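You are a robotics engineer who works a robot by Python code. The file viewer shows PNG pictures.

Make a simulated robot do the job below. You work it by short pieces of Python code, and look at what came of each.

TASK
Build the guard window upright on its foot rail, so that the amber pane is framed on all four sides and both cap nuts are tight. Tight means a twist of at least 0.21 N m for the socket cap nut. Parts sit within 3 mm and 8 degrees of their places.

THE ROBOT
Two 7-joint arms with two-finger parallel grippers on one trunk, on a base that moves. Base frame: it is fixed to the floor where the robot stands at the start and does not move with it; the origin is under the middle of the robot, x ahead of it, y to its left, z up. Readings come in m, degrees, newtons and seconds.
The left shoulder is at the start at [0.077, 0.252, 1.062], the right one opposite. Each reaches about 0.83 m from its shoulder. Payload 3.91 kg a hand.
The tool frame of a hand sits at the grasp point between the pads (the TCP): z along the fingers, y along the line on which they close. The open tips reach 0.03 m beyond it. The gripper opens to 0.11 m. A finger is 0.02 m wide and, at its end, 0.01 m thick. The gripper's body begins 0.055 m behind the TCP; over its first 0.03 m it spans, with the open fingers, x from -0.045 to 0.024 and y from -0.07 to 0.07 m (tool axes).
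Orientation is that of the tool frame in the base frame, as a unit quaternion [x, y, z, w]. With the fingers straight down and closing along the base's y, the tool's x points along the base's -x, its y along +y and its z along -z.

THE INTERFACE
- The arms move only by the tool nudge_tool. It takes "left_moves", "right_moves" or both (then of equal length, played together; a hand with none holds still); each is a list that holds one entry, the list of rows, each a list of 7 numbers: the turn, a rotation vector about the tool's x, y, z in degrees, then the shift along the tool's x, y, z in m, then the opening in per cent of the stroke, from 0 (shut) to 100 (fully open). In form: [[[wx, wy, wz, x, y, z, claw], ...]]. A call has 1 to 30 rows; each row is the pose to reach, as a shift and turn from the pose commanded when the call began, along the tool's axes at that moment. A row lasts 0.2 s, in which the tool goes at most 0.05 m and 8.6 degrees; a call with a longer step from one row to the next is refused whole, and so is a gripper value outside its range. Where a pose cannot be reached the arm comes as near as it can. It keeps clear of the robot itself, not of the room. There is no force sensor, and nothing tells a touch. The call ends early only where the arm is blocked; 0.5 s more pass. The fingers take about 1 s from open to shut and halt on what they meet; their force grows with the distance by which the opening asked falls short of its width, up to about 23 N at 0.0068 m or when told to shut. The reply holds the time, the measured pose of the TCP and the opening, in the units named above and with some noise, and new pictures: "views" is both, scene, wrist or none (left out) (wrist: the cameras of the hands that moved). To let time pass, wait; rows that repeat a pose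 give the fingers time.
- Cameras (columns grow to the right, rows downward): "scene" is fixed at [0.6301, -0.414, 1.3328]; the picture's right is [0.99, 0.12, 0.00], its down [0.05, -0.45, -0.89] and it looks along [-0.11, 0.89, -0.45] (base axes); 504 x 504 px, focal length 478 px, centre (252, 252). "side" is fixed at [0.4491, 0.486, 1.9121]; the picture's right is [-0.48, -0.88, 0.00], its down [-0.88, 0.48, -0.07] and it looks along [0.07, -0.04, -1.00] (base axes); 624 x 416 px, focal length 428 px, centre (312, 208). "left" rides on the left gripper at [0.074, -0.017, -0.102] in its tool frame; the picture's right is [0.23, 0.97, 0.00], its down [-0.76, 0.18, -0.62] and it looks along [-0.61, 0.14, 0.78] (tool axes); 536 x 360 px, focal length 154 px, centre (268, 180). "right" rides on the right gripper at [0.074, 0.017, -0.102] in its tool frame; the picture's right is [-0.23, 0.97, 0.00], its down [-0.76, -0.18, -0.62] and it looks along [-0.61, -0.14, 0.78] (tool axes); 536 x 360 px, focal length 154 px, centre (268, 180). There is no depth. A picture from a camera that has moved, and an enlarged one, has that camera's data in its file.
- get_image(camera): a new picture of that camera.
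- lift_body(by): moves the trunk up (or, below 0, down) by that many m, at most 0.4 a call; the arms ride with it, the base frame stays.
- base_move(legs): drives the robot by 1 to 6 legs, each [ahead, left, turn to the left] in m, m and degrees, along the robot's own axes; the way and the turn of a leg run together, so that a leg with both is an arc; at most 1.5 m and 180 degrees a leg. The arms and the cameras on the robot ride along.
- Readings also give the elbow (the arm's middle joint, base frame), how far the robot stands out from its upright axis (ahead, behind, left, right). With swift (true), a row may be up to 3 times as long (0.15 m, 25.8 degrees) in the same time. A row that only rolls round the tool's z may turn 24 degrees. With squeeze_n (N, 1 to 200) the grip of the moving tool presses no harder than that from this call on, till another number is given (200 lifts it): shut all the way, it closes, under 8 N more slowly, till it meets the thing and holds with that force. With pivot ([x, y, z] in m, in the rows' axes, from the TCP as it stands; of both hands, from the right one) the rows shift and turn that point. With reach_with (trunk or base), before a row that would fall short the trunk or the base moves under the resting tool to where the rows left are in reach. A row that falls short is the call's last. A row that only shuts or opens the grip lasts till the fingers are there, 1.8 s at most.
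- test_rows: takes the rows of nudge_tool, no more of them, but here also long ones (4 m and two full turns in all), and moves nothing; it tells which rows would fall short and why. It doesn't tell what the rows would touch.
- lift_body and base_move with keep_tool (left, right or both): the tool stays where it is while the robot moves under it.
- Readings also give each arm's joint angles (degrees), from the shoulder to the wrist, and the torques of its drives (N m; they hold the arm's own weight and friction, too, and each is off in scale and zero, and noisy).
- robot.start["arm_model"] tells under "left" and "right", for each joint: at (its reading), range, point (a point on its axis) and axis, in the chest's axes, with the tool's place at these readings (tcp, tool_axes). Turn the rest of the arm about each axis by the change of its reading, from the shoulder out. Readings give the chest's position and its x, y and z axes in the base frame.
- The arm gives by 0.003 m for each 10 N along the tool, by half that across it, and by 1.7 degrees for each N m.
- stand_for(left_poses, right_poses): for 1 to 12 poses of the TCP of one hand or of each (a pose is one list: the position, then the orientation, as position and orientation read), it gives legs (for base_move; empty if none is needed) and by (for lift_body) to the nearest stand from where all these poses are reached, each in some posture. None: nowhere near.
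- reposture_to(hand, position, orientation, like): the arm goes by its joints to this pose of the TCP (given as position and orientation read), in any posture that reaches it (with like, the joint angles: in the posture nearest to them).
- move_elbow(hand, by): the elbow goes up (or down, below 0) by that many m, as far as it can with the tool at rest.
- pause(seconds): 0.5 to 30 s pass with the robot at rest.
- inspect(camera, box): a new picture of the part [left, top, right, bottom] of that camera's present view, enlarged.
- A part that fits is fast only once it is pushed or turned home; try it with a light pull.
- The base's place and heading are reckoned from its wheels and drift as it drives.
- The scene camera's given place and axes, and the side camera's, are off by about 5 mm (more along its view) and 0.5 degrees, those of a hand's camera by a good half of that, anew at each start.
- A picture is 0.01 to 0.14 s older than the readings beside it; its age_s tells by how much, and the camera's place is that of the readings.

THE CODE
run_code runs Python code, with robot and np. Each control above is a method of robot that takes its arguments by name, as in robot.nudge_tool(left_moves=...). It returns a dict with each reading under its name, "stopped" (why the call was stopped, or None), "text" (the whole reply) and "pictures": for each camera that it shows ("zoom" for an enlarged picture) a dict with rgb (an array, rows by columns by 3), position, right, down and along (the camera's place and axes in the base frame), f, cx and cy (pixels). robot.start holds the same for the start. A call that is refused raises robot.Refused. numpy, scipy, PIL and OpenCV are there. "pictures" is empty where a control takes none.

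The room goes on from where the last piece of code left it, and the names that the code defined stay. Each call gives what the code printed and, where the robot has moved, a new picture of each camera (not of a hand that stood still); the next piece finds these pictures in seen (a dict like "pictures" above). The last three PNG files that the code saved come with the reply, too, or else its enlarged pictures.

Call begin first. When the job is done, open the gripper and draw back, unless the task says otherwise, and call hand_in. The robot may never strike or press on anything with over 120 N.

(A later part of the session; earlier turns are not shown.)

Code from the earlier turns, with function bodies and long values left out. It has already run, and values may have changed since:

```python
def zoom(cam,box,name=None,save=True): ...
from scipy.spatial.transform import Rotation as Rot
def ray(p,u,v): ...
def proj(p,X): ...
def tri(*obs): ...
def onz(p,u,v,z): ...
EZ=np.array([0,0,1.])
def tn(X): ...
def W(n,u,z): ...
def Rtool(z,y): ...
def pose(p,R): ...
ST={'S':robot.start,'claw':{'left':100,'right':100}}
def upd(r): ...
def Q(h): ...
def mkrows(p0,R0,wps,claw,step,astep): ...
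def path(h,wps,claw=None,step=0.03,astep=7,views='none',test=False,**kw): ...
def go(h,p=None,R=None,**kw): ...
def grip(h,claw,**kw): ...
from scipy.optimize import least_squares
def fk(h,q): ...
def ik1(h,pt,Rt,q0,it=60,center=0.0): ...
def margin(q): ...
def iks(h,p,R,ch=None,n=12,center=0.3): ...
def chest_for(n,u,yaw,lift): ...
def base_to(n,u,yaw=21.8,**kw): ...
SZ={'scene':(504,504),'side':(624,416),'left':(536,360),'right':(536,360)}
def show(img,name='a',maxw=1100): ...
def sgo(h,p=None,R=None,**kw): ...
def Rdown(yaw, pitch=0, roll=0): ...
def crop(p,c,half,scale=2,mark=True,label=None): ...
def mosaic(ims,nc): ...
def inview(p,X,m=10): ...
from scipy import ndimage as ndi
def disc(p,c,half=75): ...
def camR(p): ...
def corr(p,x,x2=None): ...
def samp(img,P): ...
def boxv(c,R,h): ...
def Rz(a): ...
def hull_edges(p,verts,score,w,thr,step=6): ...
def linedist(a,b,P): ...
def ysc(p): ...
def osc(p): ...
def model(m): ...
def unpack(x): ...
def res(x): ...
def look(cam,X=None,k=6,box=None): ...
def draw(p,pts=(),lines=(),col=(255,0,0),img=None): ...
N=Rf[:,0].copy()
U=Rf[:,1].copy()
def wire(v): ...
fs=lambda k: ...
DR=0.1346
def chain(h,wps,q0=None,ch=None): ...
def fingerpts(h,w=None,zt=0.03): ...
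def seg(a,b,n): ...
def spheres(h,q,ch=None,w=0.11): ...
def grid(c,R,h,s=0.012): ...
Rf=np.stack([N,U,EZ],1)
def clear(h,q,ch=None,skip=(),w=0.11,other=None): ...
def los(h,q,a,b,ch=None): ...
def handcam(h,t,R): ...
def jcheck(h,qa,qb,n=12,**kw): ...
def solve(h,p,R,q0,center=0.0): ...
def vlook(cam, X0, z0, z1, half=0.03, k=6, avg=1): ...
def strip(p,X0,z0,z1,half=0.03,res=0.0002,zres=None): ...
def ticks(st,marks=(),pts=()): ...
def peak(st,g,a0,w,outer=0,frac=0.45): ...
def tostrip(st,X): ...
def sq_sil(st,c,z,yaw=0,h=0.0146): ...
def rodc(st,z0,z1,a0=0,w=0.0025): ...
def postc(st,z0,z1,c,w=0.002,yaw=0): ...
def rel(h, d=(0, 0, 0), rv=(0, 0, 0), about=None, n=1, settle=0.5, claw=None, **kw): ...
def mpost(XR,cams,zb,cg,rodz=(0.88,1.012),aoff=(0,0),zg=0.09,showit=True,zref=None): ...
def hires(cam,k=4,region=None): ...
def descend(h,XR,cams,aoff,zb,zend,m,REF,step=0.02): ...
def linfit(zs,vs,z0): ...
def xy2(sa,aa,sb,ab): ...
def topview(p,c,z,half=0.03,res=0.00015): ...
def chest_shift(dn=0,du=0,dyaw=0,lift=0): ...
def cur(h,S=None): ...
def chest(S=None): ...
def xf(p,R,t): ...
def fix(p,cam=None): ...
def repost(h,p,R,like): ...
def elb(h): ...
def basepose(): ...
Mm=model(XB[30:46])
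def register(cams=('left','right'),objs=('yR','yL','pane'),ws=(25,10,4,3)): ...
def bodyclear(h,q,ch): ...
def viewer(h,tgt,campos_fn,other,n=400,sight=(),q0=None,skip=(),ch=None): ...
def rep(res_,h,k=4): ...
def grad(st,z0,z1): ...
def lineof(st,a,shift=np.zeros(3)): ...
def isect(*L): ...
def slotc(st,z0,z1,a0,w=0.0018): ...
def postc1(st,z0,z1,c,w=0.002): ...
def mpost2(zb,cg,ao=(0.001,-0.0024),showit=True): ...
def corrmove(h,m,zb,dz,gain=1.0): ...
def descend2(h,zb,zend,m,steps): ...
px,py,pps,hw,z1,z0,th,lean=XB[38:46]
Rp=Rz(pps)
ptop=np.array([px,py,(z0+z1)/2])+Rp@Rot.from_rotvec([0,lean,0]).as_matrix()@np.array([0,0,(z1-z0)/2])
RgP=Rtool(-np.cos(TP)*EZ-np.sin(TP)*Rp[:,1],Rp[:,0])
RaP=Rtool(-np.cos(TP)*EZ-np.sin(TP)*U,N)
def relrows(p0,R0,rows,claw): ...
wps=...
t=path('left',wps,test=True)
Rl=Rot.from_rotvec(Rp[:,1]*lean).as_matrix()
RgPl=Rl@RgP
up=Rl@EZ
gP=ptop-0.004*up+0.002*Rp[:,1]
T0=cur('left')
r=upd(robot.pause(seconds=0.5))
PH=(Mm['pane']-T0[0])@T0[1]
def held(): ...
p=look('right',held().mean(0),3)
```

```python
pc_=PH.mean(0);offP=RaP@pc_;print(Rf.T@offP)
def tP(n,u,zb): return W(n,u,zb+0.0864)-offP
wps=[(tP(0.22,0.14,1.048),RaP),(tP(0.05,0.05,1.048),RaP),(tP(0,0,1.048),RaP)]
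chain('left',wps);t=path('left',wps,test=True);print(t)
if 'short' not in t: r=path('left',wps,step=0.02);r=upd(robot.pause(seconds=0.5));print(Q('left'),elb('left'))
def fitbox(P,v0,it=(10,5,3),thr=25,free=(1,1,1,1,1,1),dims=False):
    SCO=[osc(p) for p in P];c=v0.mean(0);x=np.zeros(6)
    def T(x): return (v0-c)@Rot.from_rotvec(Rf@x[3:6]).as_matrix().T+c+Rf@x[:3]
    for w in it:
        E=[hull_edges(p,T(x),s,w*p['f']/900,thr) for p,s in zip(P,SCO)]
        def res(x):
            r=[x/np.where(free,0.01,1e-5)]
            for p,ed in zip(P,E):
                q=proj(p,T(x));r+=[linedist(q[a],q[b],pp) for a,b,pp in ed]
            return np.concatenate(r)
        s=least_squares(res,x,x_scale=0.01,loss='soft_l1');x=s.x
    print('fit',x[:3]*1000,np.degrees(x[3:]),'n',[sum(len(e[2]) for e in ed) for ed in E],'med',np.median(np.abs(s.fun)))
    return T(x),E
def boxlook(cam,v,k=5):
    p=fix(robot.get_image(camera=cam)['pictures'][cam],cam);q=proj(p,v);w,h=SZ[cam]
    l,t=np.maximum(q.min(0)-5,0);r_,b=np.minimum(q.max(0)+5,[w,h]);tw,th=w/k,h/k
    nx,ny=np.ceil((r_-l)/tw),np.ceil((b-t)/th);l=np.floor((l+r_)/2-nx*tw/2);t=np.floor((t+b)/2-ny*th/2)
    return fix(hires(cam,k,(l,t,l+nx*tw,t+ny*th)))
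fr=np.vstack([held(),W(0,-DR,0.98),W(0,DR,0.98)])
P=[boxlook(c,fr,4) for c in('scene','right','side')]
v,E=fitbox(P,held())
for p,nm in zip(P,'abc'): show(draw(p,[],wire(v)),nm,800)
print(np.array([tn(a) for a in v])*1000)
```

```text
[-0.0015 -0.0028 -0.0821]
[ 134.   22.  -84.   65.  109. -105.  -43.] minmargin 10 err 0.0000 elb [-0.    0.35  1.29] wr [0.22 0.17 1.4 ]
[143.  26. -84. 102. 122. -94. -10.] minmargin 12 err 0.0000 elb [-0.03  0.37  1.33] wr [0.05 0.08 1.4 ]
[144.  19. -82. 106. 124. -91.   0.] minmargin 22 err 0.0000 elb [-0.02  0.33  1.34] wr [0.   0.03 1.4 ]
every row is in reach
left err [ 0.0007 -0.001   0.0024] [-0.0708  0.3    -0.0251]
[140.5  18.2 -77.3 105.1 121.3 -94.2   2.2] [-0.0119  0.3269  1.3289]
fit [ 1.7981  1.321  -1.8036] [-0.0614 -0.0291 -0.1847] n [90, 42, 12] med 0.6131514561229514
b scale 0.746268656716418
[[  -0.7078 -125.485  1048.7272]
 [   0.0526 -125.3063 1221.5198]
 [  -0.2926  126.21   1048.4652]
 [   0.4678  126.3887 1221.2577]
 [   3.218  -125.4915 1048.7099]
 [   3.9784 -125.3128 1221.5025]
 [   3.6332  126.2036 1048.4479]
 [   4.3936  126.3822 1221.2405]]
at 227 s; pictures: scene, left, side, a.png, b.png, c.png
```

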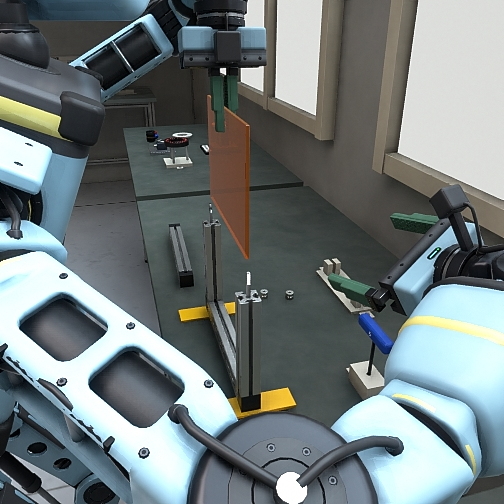

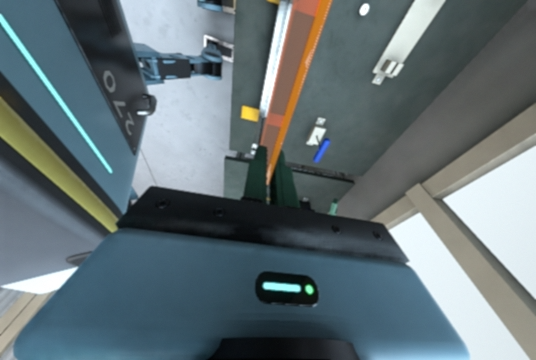

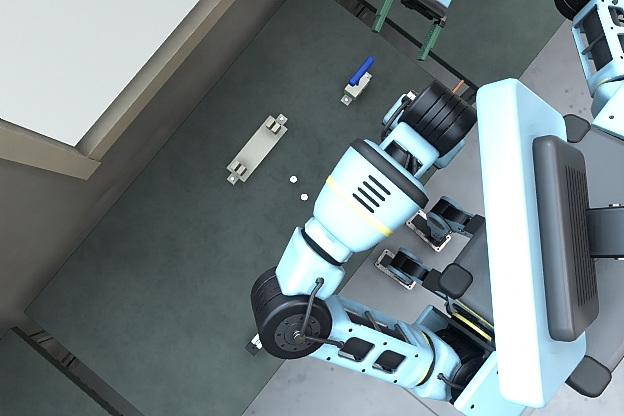

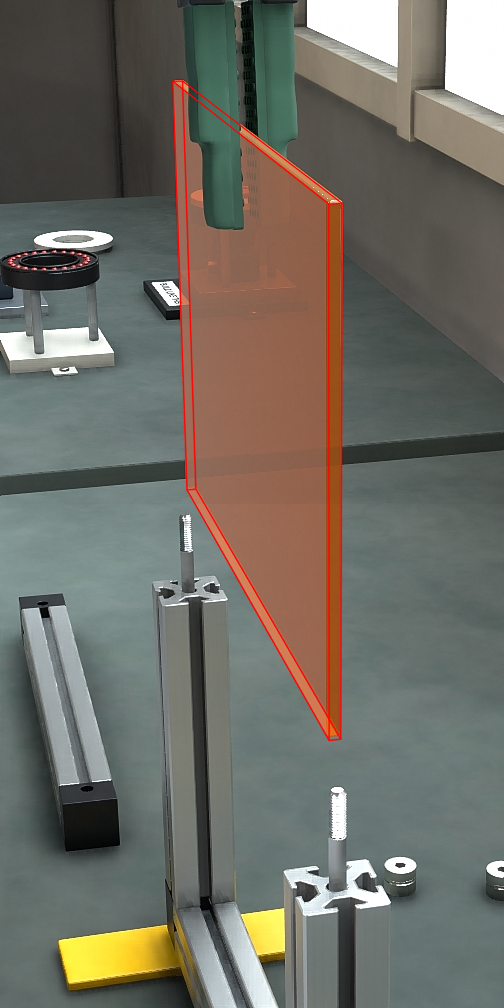

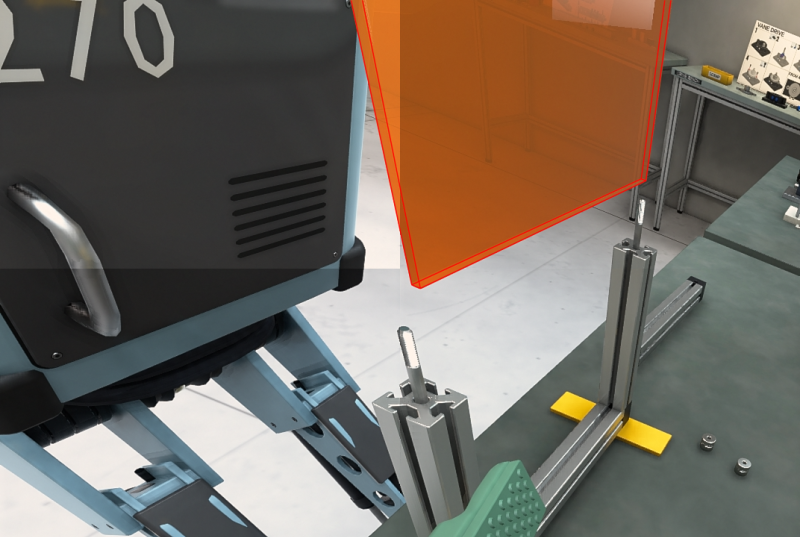

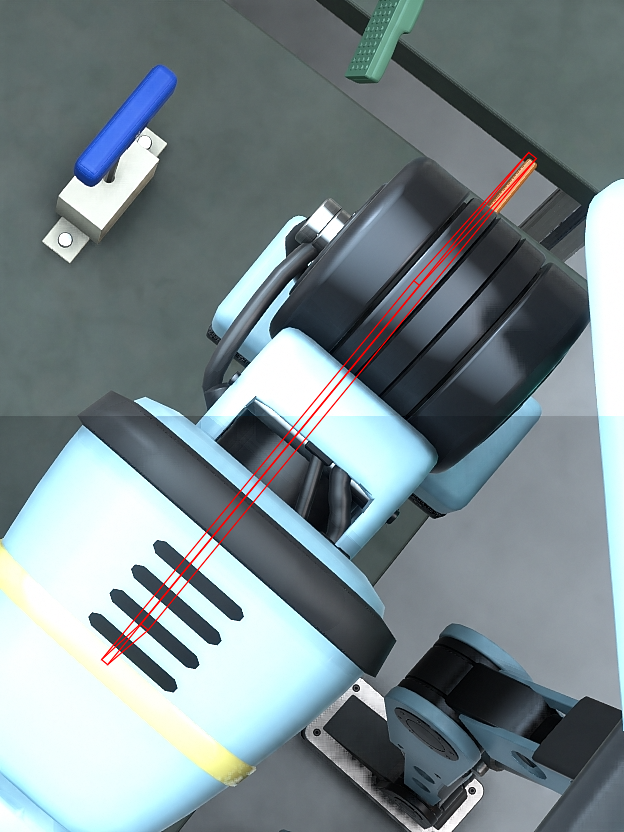

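```python
def ostrip(st):
    im=st['img'].astype(float);return im[...,0]-np.maximum(im[...,1],im[...,2])
def pane_strips(zb,k=6):
    S_={}
    for cam in('scene','right'):
        for s,nm in((-1,'R'),(1,'L')):
            X=W(0,s*0.126,0);p=vlook(cam,X,min(0.93,zb-0.03),min(zb+0.17,1.12),0.03,k);S_[cam,nm]=strip(p,X,min(0.93,zb-0.03),min(zb+0.17,1.12),0.03,0.00015,0.0004)
    return S_
S_=pane_strips(1.048)
show(np.hstack([ticks(S_[k]) for k in [('scene','L'),('scene','R')]]),'a');show(np.hstack([ticks(S_[k]) for k in [('right','L'),('right','R')]]),'b')
for k,st in S_.items():
    s=-1 if k[1]=='R' else 1
    a0=tostrip(st,W(0,s*DR,1))[0,0]
    print(k,'rod exp %.2f'%(a0*1000),np.array(rodc(st,1.003,1.012,a0,0.003)[:2])*1000,'post',np.array(postc(st,0.95,0.975,W(0,s*DR,0),0.003)[:2])*1000,Rf.T@st['s'])
```

```text
('scene', 'R') rod exp 2.18 [1.7778 5.9777] post [1.3461 0.2131] [ 0.9683 -0.2496  0.    ]
('scene', 'L') rod exp -1.47 [-1.561   5.7937] post [-0.4821 -1.1471] [ 0.9849 -0.173   0.    ]
('right', 'R') rod exp -6.06 [-6.9226  6.1107] post [-6.9496  0.0091] [0.7283 0.6852 0.    ]
('right', 'L') rod exp 2.93 [2.6789 5.7943] post [2.7419 0.3171] [0.938  0.3466 0.    ]
at 227 s; pictures: a.png, b.png
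```

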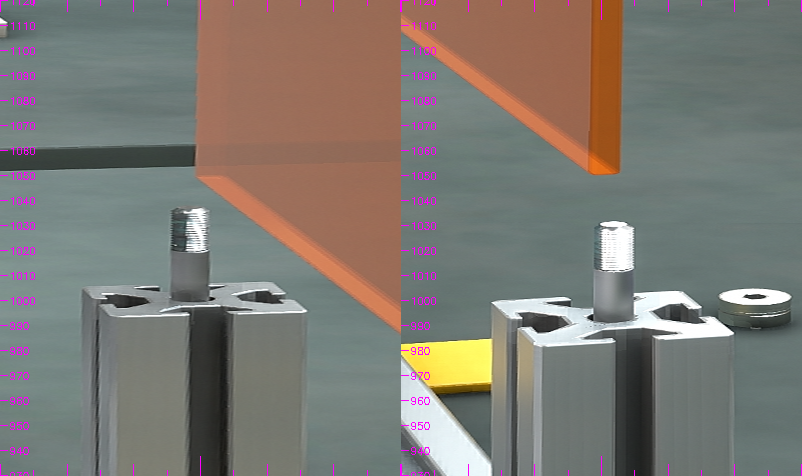

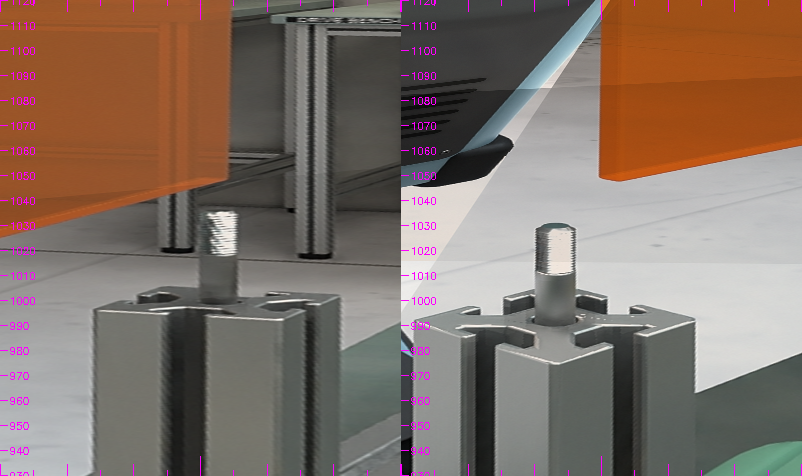

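```python
def oedge(st,z0,z1,a0,side,w=0.004):
    m=(st['z']>=z0)&(st['z']<=z1);v=np.median(ostrip(st)[m],0);a=st['a']
    g=-side*ndi.gaussian_filter1d(v,1.2,order=1);g=np.maximum(g,0);return peak(st,g,a0,w,side,0.5)
PTH=0.0024;PHW=0.126
def mpane(zb,showit=True):
    S_=pane_strips(zb);out={};PP={}
    ref={('scene','R'):-0.00083,('scene','L'):0.0004}
    for nm,s in(('R',-1),('L',1)):
        st=S_['right',nm];a0=tostrip(st,W(0,s*DR,1))[0,0];g=grad(st,0.95,0.972);l0,r0=sq_sil(st,W(0,s*DR,0),0.96)
        e=peak(st,g,l0-0.0007,0.002,-1,0.3)-l0 if nm=='R' else peak(st,g,r0,0.002,1,0.3)-r0-0.00016
        ref['right',nm]=e
    for nm,s in(('R',-1),('L',1)):
        A=[];b=[];bt=[]
        for cam,side in(('scene',-s),('right',s)):
            st=S_[cam,nm];a0=tostrip(st,W(side*PTH,s*PHW,1))[0,0]+ref[cam,nm]
            zs=np.arange(max(zb+0.006,1.04 if zb<1.03 and 0 else 1.004),min(zb+0.16,1.11),0.008);ee=[oedge(st,z,z+0.008,a0,side) for z in zs];PP[cam,nm]=[(e,z+.004) for e,z in zip(ee,zs) if not np.isnan(e)]
            c,sl,n_=linfit(zs+0.004,ee,max(zb,0.997));A.append((Rf.T@st['s'])[:2]);b.append(c-a0);bt.append(sl)
        out[nm]=(np.linalg.solve(A,b),np.linalg.solve(A,bt))
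        print(nm,'off',out[nm][0]*1000,'tilt',np.degrees(out[nm][1]),'scene raw %.2f'%(b[0]*1000),'ref %.2f'%(ref['right',nm]*1000))
    if showit:
        show(np.hstack([ticks(S_[k],pts=PP[k])[:,60:340] for k in [('scene','L'),('scene','R'),('right','L'),('right','R')]]),'a',1200)
    return out
def panemove(o,zb,dz,gain=1.0,tg=0.5,n=3):
    du=o['R'][0][1]*0.7+o['L'][0][1]*0.3
    nR=o['R'][0][0]+(du-o['R'][0][1])*0.25;nL=o['L'][0][0]+(du-o['L'][0][1])*0.17
    tl=0.6*o['R'][1]+0.4*o['L'][1]
    rv=np.degrees([tg*tl[1],-tg*tl[0],gain*(nL-nR)/0.252])
    return rel('left',(-gain*(nR+nL)/2,-gain*du,-dz),rv,about=W(0,0,max(zb,0.997)),n=n)
o=mpane(1.048,False)
r=panemove(o,1.048,0.010);o=mpane(1.038,False)
if max(abs(o[k][0][1]) for k in o)<0.002:
    r=panemove(o,1.038,0.028,0.7,n=6);o=mpane(1.010)
```

```text
R off [1.7343 1.4863] tilt [ 0.3451 -0.0366] scene raw 1.31 ref -0.89
L off [1.4936 1.9979] tilt [0.4366 0.0701] scene raw 1.13 ref -0.18
R off [ 0.6953 -0.6145] tilt [-0.117   0.0481] scene raw 0.83 ref -0.95
L off [ 0.5721 -0.2127] tilt [-0.0783  0.2058] scene raw 0.60 ref -0.21
R off [ 0.2217 -0.1123] tilt [-0.1367  0.1155] scene raw 0.24 ref -0.87
L off [0.1286 0.1292] tilt [-0.1164  0.3182] scene raw 0.10 ref -0.13
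at 230 s; pictures: scene, left, side, a.png
```

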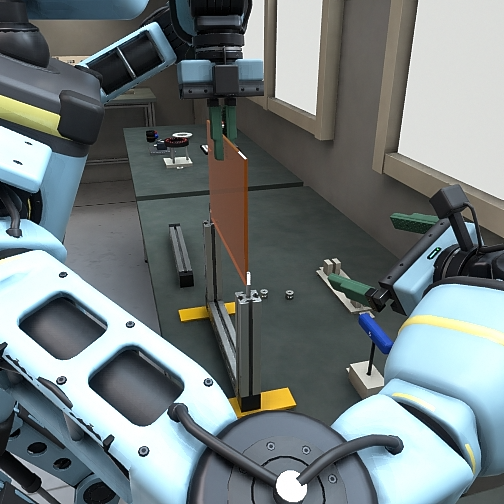

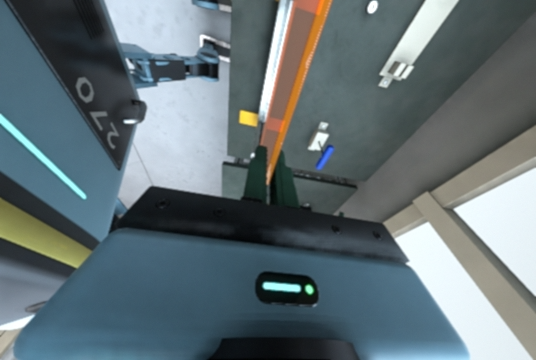

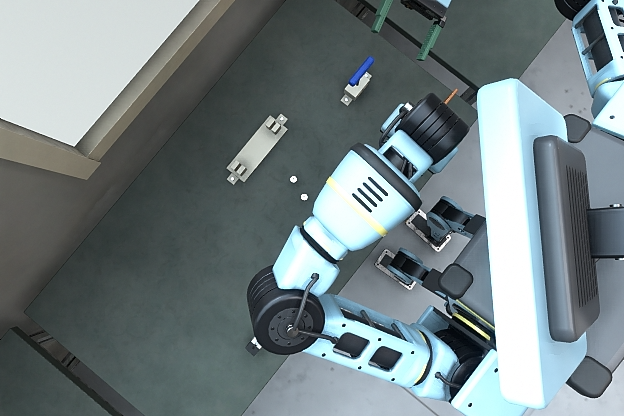

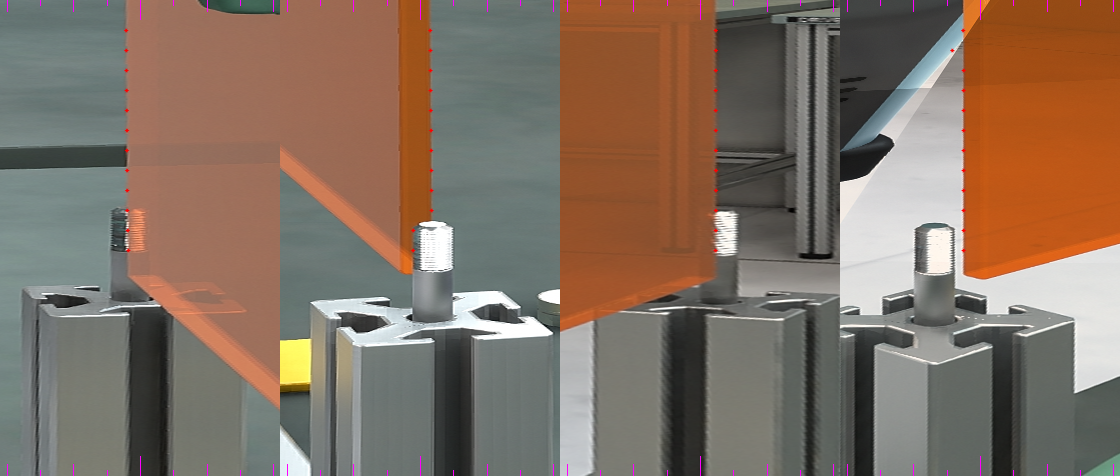

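```python
r=panemove(o,1.010,0.0105,0.7,0.3,n=4);o=mpane(0.9995,False)
ok=lambda o,t:max(abs(o[k][0][0]) for k in o)<t
if not ok(o,0.0004):
    r=panemove(o,0.9995,0.0,0.8,0.0,n=1);o=mpane(0.9995,False)
if ok(o,0.0004):
    print(tn(cur('left')[0]),r['left_joint torques'])
    r=panemove(o,0.9995,0.006,0.5,0.0,n=4);print(tn(cur('left')[0]),r['left_joint torques'])
o=mpane(0.9935)
```

```text
R off [-1.8429  1.909 ] tilt [ 1.3624 -1.4569] scene raw -2.26 ref -0.93
L off [ 0.2711 -0.2441] tilt [-0.085   0.3397] scene raw 0.31 ref -0.22
R off [-1.8271  1.3496] tilt [ 1.8579 -1.9842] scene raw -2.11 ref -0.95
L off [ 1.1129 -1.5663] tilt [-0.1103  0.339 ] scene raw 1.37 ref -0.22
R off [-1.8619  1.3974] tilt [ 1.8583 -2.    ] scene raw -2.15 ref -0.95
L off [ 1.1198 -1.55  ] tilt [-0.1142  0.3124] scene raw 1.37 ref -0.22
at 233 s; pictures: scene, left, side, a.png
```

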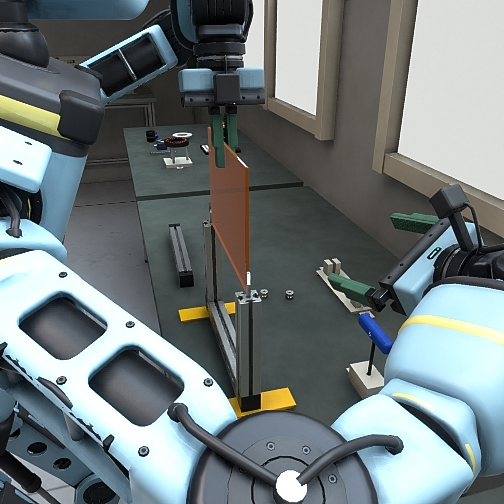

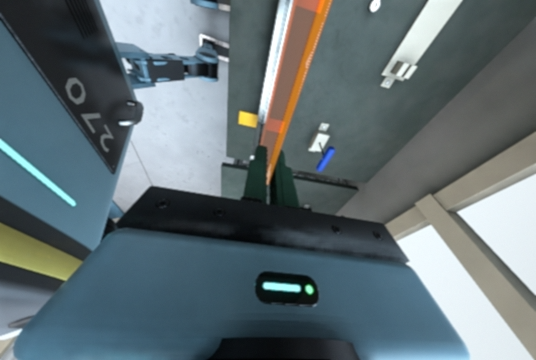

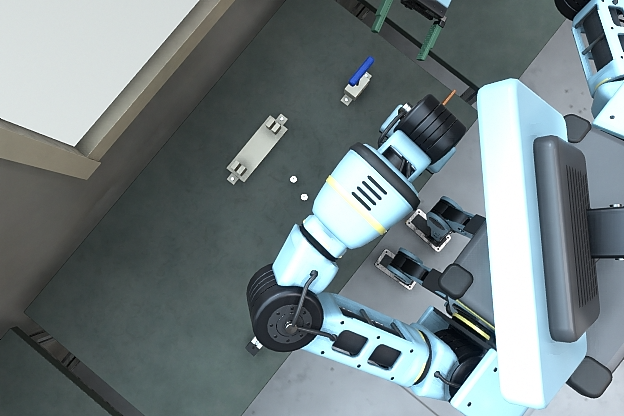

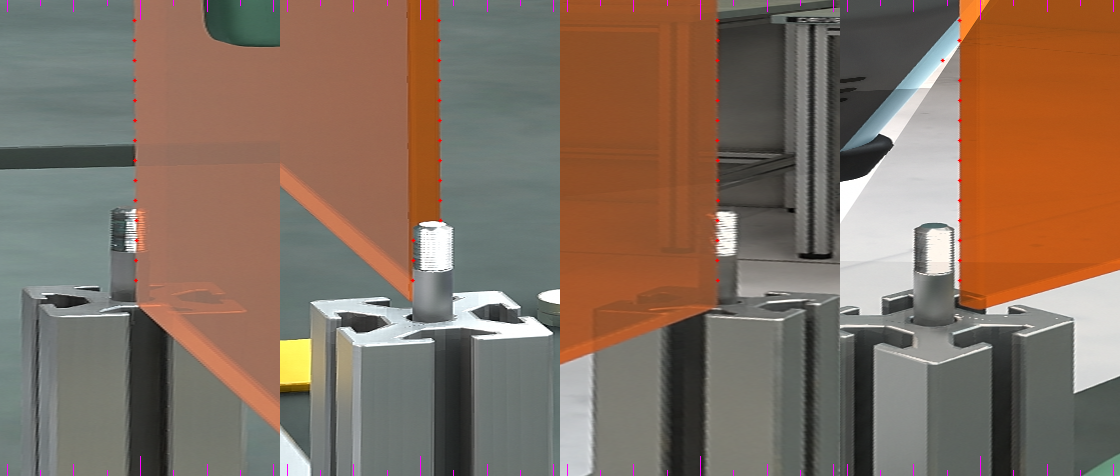

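```python
def mpane(zb,showit=True):
    S_=pane_strips(zb);out={};PP={}
    ref={('scene','R'):-0.00083,('scene','L'):0.0004}
    for nm,s in(('R',-1),('L',1)):
        st=S_['right',nm];a0=tostrip(st,W(0,s*DR,1))[0,0];g=grad(st,0.95,0.972);l0,r0=sq_sil(st,W(0,s*DR,0),0.96)
        ref['right',nm]=peak(st,g,l0-0.0007,0.002,-1,0.3)-l0 if nm=='R' else peak(st,g,r0,0.002,1,0.3)-r0-0.00016
    for nm,s in(('R',-1),('L',1)):
        A=[];b=[];bt=[]
        for cam,side in(('scene',-s),('right',s)):
            st=S_[cam,nm];a0=tostrip(st,W(side*PTH,s*PHW,1))[0,0]+ref[cam,nm]
            zs=np.arange(max(zb+0.006,1.038 if (cam,nm)==('scene','R') else 1.006),min(zb+0.16,1.11),0.008);ee=[oedge(st,z,z+0.008,a0,side) for z in zs];PP[cam,nm]=[(e,z+.004) for e,z in zip(ee,zs) if not np.isnan(e)]
            c,sl,n_=linfit(zs+0.004,ee,max(zb,0.997));A.append((Rf.T@st['s'])[:2]);b.append(c-a0);bt.append(sl)
        out[nm]=(np.linalg.solve(A,b),np.linalg.solve(A,bt))
        print(nm,'off',out[nm][0]*1000,'tilt',np.degrees(out[nm][1]),'scene raw %.2f'%(b[0]*1000),'ref %.2f'%(ref['right',nm]*1000))
    if showit:
        show(np.hstack([ticks(S_[k],pts=PP[k])[:,60:340] for k in [('scene','L'),('scene','R'),('right','L'),('right','R')]]),'a',1200)
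    return out
o=mpane(0.9995,False)
for i in range(4):
    if ok(o,0.0003): break
    r=panemove(o,0.9995,0.0,0.8,0.0,n=2);o=mpane(0.9995,False)
o=mpane(0.9995)
```

```text
R off [ 1.151  -1.8113] tilt [-0.1214  0.1121] scene raw 1.57 ref -0.94
L off [ 1.1074 -1.5729] tilt [-0.1046  0.3378] scene raw 1.36 ref -0.23
R off [-0.0815  0.7735] tilt [-0.1374  0.126 ] scene raw -0.27 ref -0.94
L off [-0.2524  1.0243] tilt [-0.0895  0.2973] scene raw -0.43 ref -0.22
R off [-0.0724  0.7637] tilt [-0.1423  0.1329] scene raw -0.26 ref -0.94
L off [-0.2512  1.0085] tilt [-0.0945  0.2949] scene raw -0.42 ref -0.21
at 234 s; pictures: scene, side, a.png
```

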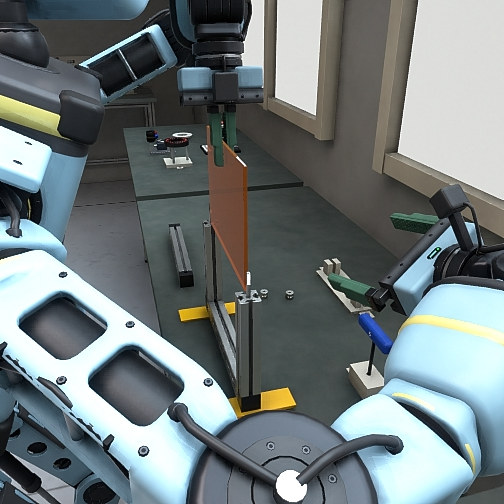

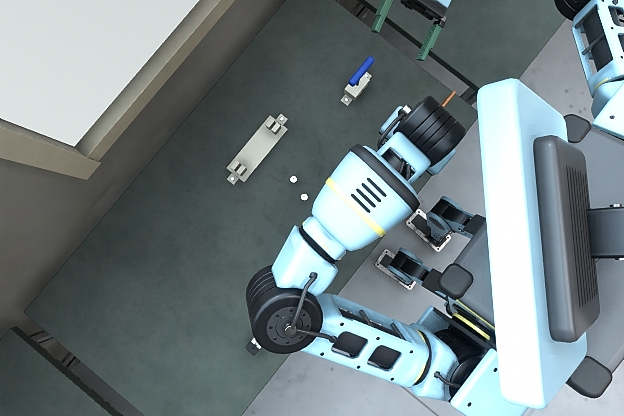

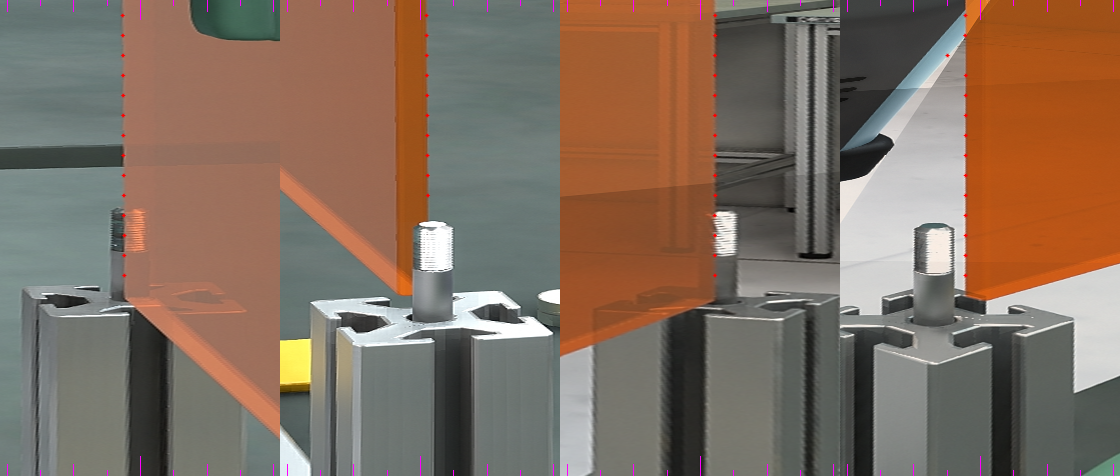

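```python
zb=1.002
for dz in(0.004,0.004,0.006):
    r=panemove(o,zb,dz,0.6,0.0,n=3);zb-=dz;print('zb',zb,tn(cur('left')[0]),r['left_joint torques']);o=mpane(zb)
    if not ok(o,0.0005): break
```

```text
zb 0.998 [0.0007 0.0011 1.1641] [16.98, 0.7, 8.22, -4.45, -0.06, 0.17, 0.04]
R off [0.3539 0.481 ] tilt [-0.1468  0.1136] scene raw 0.22 ref -0.95
L off [0.2042 0.7505] tilt [-0.0945  0.2975] scene raw 0.07 ref -0.23
zb 0.994 [-0.0001  0.0006  1.1612] [16.74, 1.05, 8.11, -4.48, -0.05, 0.13, 0.01]
R off [ 0.5215 -0.052 ] tilt [-0.1111  0.0908] scene raw 0.52 ref -0.95
L off [0.4409 0.1541] tilt [-0.1012  0.3259] scene raw 0.41 ref -0.23
at 237 s; pictures: scene, left, side, a.png
```

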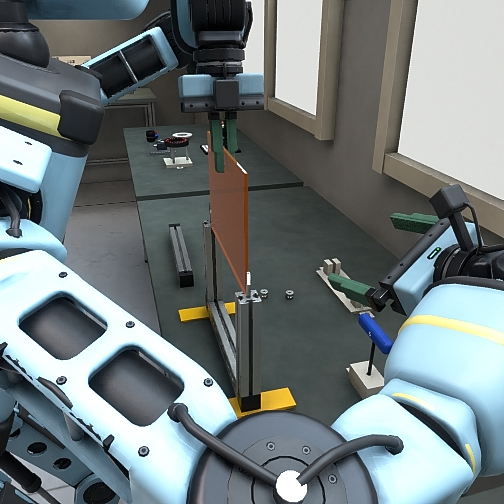

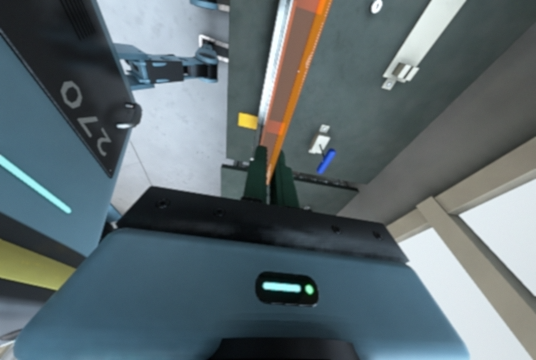

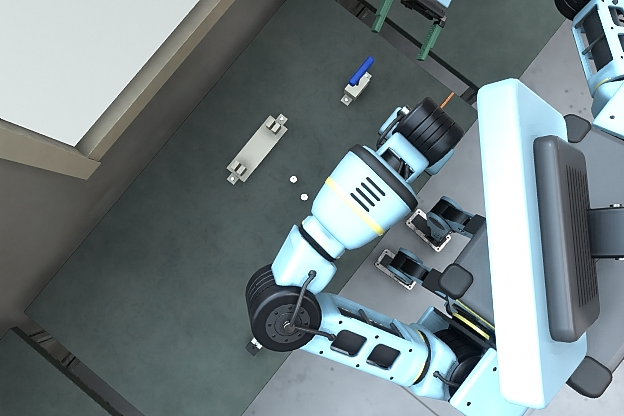

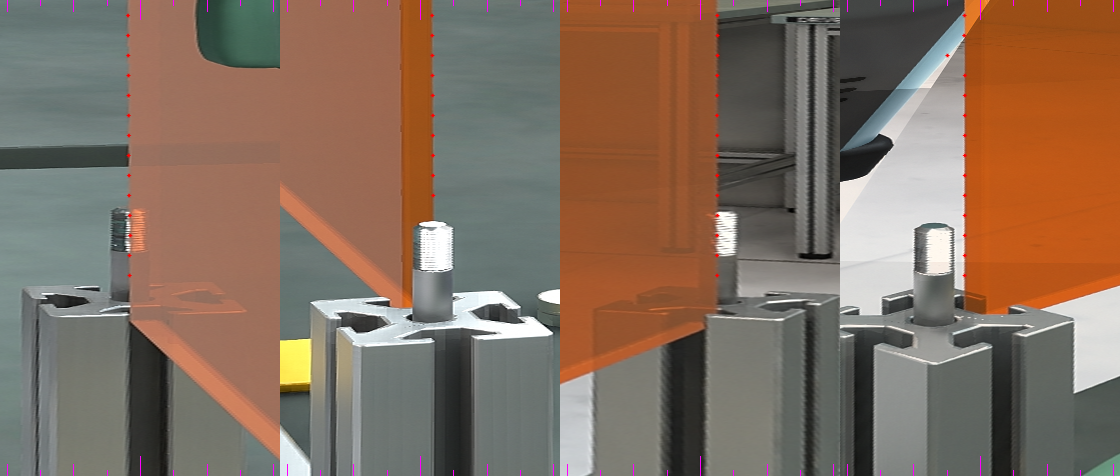

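```python
def panemove2(o,zb,dz,n):
    du=o['R'][0][1]*0.7+o['L'][0][1]*0.3;nR=o['R'][0][0];nL=o['L'][0][0];tl=0.6*o['R'][1]+0.4*o['L'][1]-np.radians([0,0.15])
    c=lambda v,m:float(np.clip(v,-m,m))
    rv=[c(np.degrees(0.4*tl[1]),.15),c(-np.degrees(0.4*tl[0]),.15),c(np.degrees(0.6*(nL-nR)/0.252),.1)]
    return rel('left',(c(-0.8*(nR+nL)/2,.0006),c(-0.6*du,.0006),-dz),rv,about=W(0,0,0.997),n=n)
for dz in(0.008,0.015,0.02,0.02,0.02):
    r=panemove2(o,zb,dz,max(3,int(dz/0.004)));zb-=dz;print('zb %.3f'%zb,tn(cur('left')[0]),r['left_joint torques']);o=mpane(zb)
    if not ok(o,0.001): break
```

```text
zb 0.986 [-0.0002  0.      1.1539] [17.56, 0.53, 8.36, -4.25, -0.06, 0.17, 0.05]
R off [ 0.5034 -0.6228] tilt [-0.1243  0.1272] scene raw 0.64 ref -0.96
L off [ 0.4031 -0.3981] tilt [-0.0957  0.3175] scene raw 0.47 ref -0.22
zb 0.971 [-0.0006  0.0002  1.1376] [17.16, 0.36, 8.2, -3.93, 0.1, 0.22, 0.06]
R off [-0.4989 -0.3339] tilt [ 0.2373 -0.0692] scene raw -0.40 ref -0.99
L off [-0.8159  0.4695] tilt [0.2748 0.0976] scene raw -0.88 ref -0.49
zb 0.951 [-0.0006 -0.0011  1.1179] [17.62, 0.38, 8.52, -3.52, -0.1, 0.19, 0.06]
R off [-0.0868 -0.0885] tilt [ 0.3513 -0.0911] scene raw -0.06 ref -1.00
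L off [-0.3957  0.0774] tilt [0.3753 0.1063] scene raw -0.40 ref -0.21
zb 0.931 [-0.0005  0.0006  1.0975] [17.47, 0.54, 8.53, -3.51, -0.15, 0.14, -0.02]
R off [0.261  0.4316] tilt [-0.0822  0.0893] scene raw 0.14 ref -0.90
L off [0.078  0.7277] tilt [-0.0398  0.2612] scene raw -0.05 ref -0.21
zb 0.911 [-0.0006 -0.0006  1.0793] [17.53, 0.51, 8.43, -2.56, 0.13, 0.14, -0.01]
R off [-0.6521 -0.2393] tilt [-0.232   0.1155] scene raw -0.57 ref -0.95
L off [-1.2393  1.1169] tilt [-0.1717  0.1738] scene raw -1.41 ref -0.74
at 245 s; pictures: scene, left, side, a.png
```

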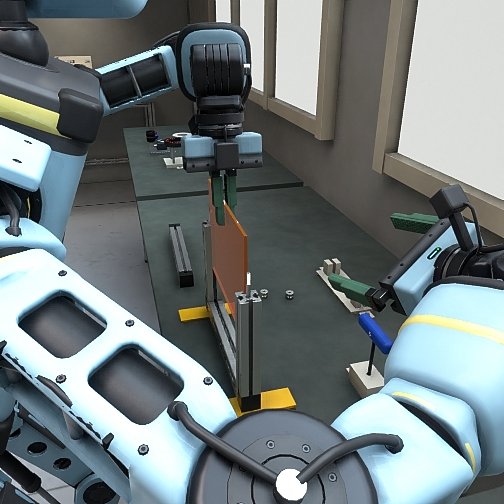

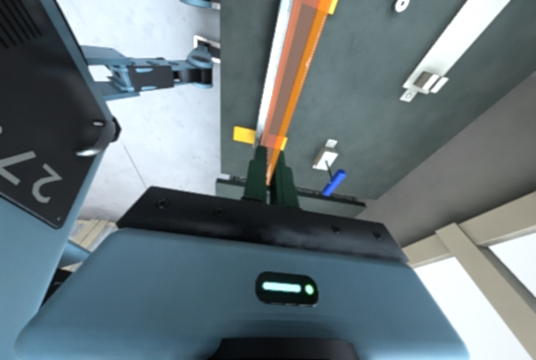

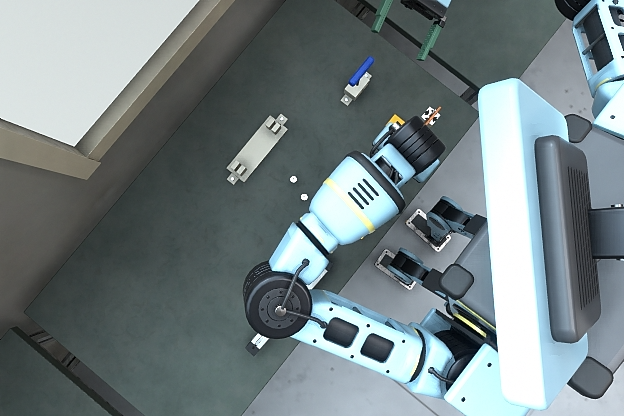

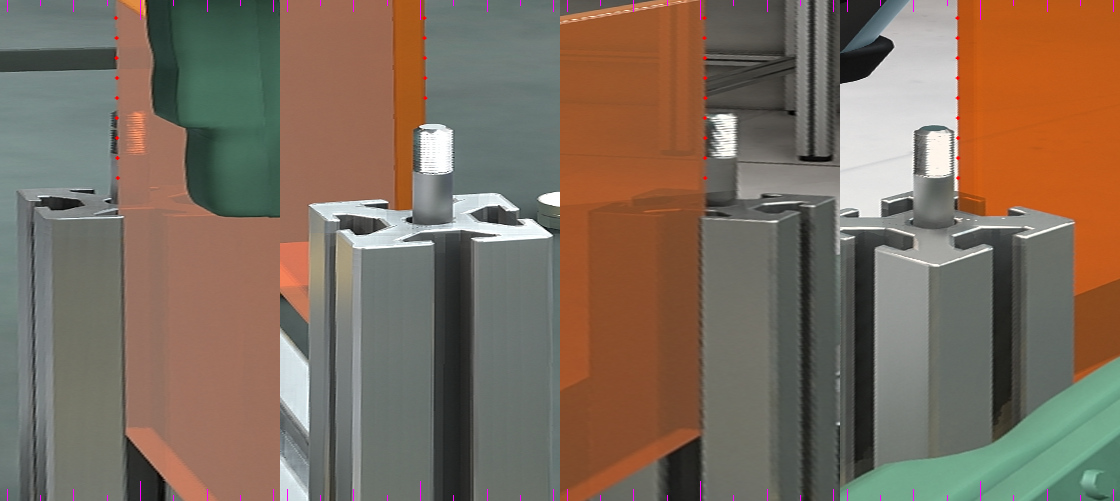

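```python
def mpane2(zb):
    # offset across the frame from the pane's left edge (scene) and its right edge (right camera)
    top=zb+0.168;X=W(0,0.126,0);st=strip(vlook('scene',X,0.93,top),X,0.93,top+0.005,0.03,0.00015,0.0004);a0=tostrip(st,W(-PTH,PHW,1))[0,0]+0.0004
    eL=oedge(st,1.001,min(top,1.015),a0,-1)-a0;g=grad(st,0.95,0.972);pL=peak(st,g,-0.0177,0.002,-1,0.3)+0.0177
    X=W(0,-0.126,0);st2=strip(vlook('scene',X,0.93,top),X,0.93,top+0.005,0.03,0.00015,0.0004);a0=tostrip(st2,W(-PTH,-PHW,1))[0,0]-0.00083
    eR=peak(st2,grad(st2,1.004,min(top,1.015)),a0,0.0015)-a0;pR=postc(st2,0.95,0.975,W(-0.0008,-DR,0),0.002)[0]-0.00135
    print('pane L %.2f R %.2f | posts L %.2f R %.2f'%(eL*1e3,eR*1e3,pL*1e3,pR*1e3));return eL,eR
r=rel('left',(0.0009,-0.0002,-0.015),(0,0.08,-0.05),about=W(0,0,0.997),n=4);zb-=0.015;e=mpane2(zb)
for dz in(0.018,0.018,0.018):
    r=rel('left',(float(np.clip(-0.7*np.mean(e),-.0006,.0006)),0,-dz),n=5);zb-=dz;print('zb %.3f'%zb,tn(cur('left')[0]),r['left_joint torques']);e=mpane2(zb)
    if not abs(e[0])<0.0015: break
show(look('scene',W(0,0.07,0.85),6),'a');show(look('left',box=[200,0,400,134]),'b');show(look('right',W(0,0.07,0.84),6),'c')
```

```text
pane L -0.65 R -0.45 | posts L 1.25 R -0.87
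zb 0.878 [0.0006 0.0002 1.0444] [18.0, 0.24, 8.91, -2.26, -0.2, 0.19, 0.03]
pane L 0.42 R 0.44 | posts L 2.01 R -0.03
zb 0.860 [0.0006 0.0007 1.0275] [17.38, 0.18, 8.42, -1.7, -0.03, 0.19, 0.05]
pane L -0.58 R -0.40 | posts L 1.32 R 0.09
zb 0.842 [ 0.0002 -0.0007  1.0098] [17.19, 0.84, 8.64, -1.15, -0.14, 0.19, -0.02]
pane L 0.41 R 0.74 | posts L 0.04 R 0.34
at 252 s; pictures: scene, left, side, a.png, b.png, c.png
```

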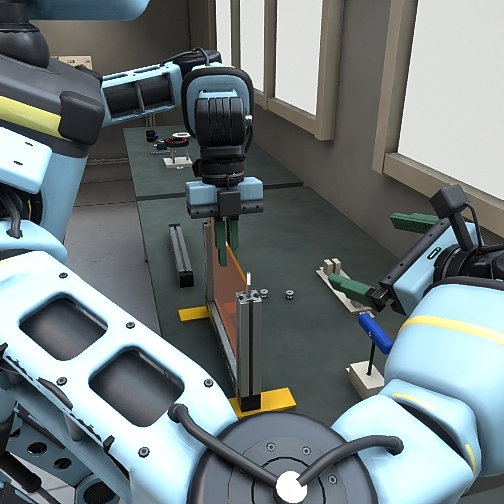

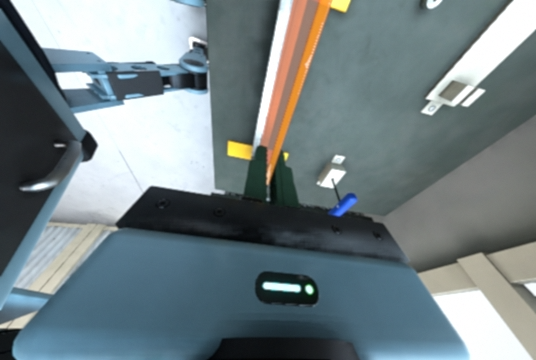

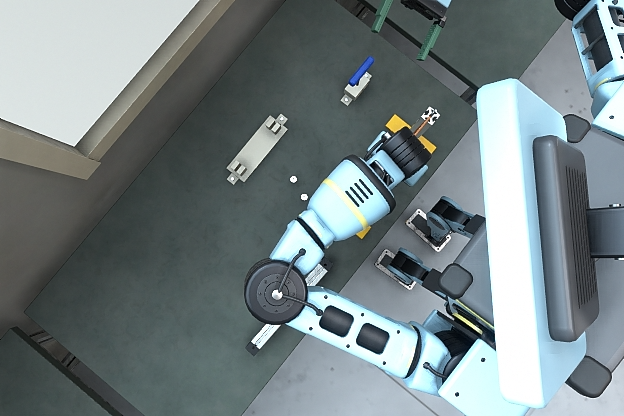

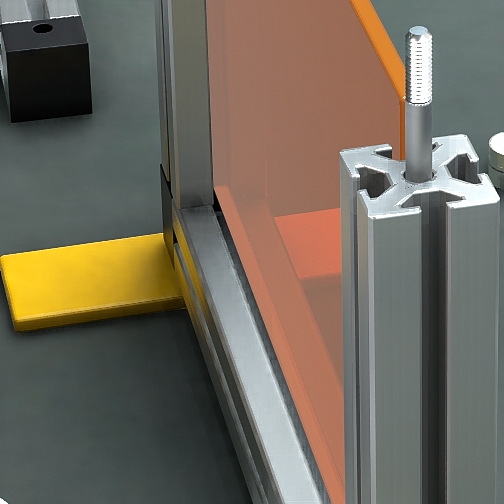

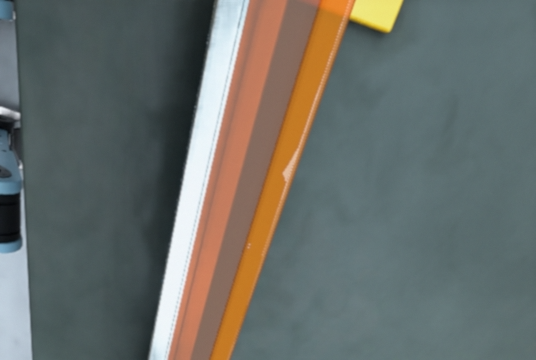

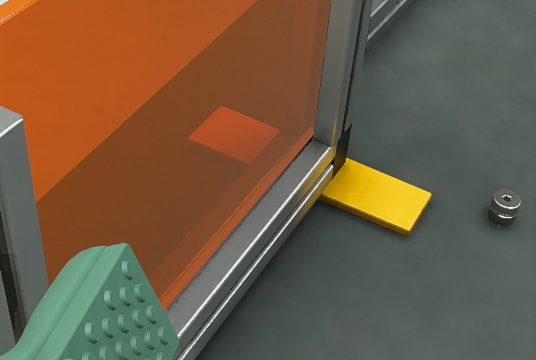

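```python
ims=[]
for dz in(0.004,0.004):
    r=rel('left',(-0.0002,0,-dz),n=3);zb-=dz;print('zb %.3f'%zb,tn(cur('left')[0]),r['left_joint torques'])
    ims.append(look('scene',W(0,0.09,0.85),8)['rgb'])
show(np.hstack(ims),'a');show(look('right',W(0,0.07,0.84),6),'c')
```

```text
zb 0.838 [-0.0002 -0.0001  1.0051] [17.72, -0.06, 8.61, -1.27, -0.22, 0.17, -0.04]
zb 0.834 [ 0.0008 -0.0004  1.0005] [17.99, 0.02, 8.92, -1.52, -0.23, 0.18, -0.03]
at 255 s; pictures: scene, left, side, a.png, c.png
```

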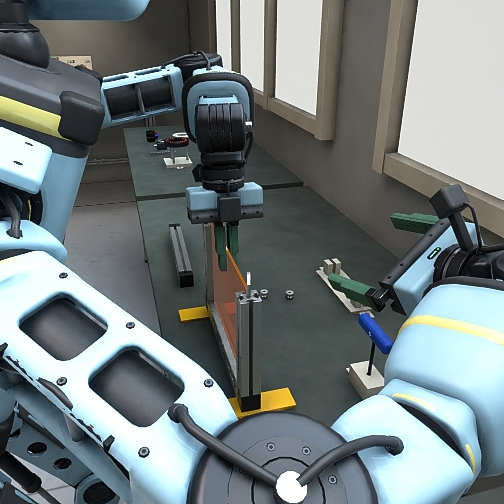

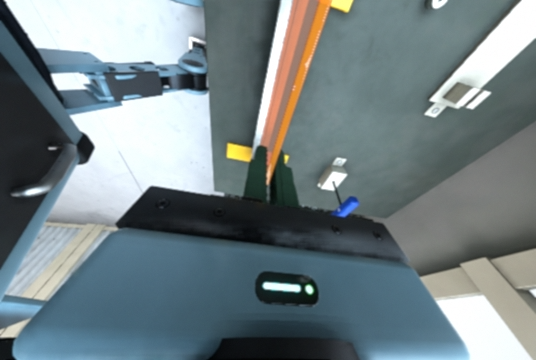

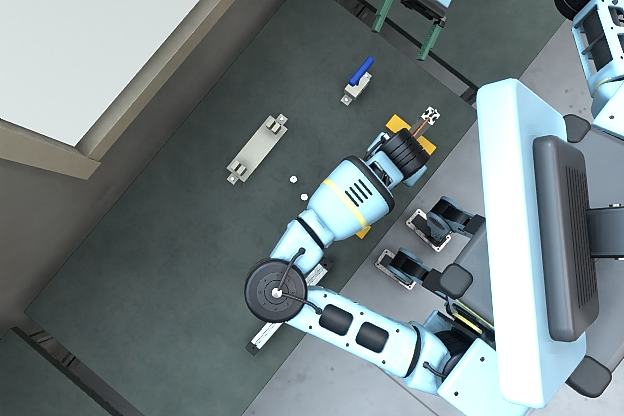

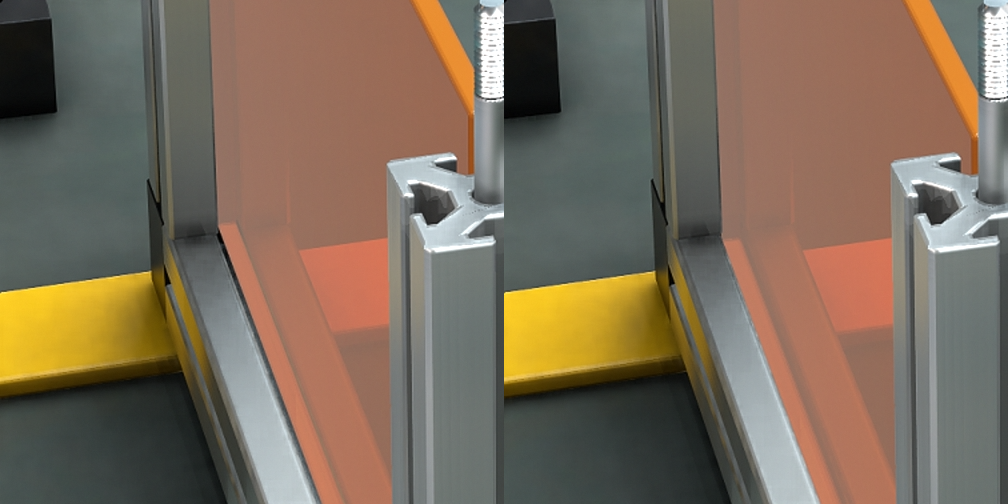

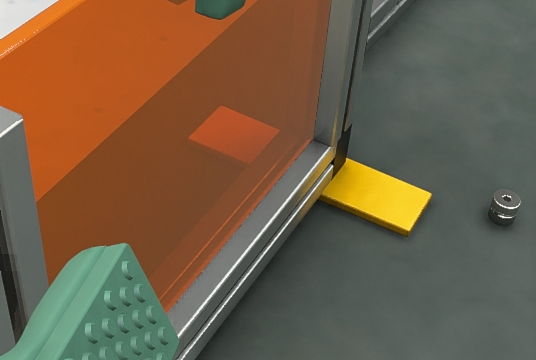

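```python
ims=[]
for dz in(0.003,0.003):
    r=rel('left',(0,0,-dz),n=3);zb-=dz;print('zb %.3f'%zb,tn(cur('left')[0]),r['left_joint torques'])
    ims.append(look('scene',W(0,0.09,0.85),8)['rgb'])
    if r['left_joint torques'][0]<15: break
show(np.hstack(ims),'a');show(look('right',W(0,-0.126,1.0),8),'c')
```

```text
zb 0.831 [0.0003 0.0004 1.    ] [17.19, 0.18, 8.24, -1.0, -0.19, 0.08, -0.01]
zb 0.828 [-0.0001  0.0003  0.9999] [14.76, -0.36, 5.26, -0.44, -0.15, 0.09, 0.01]
at 258 s; pictures: scene, side, a.png, c.png
```

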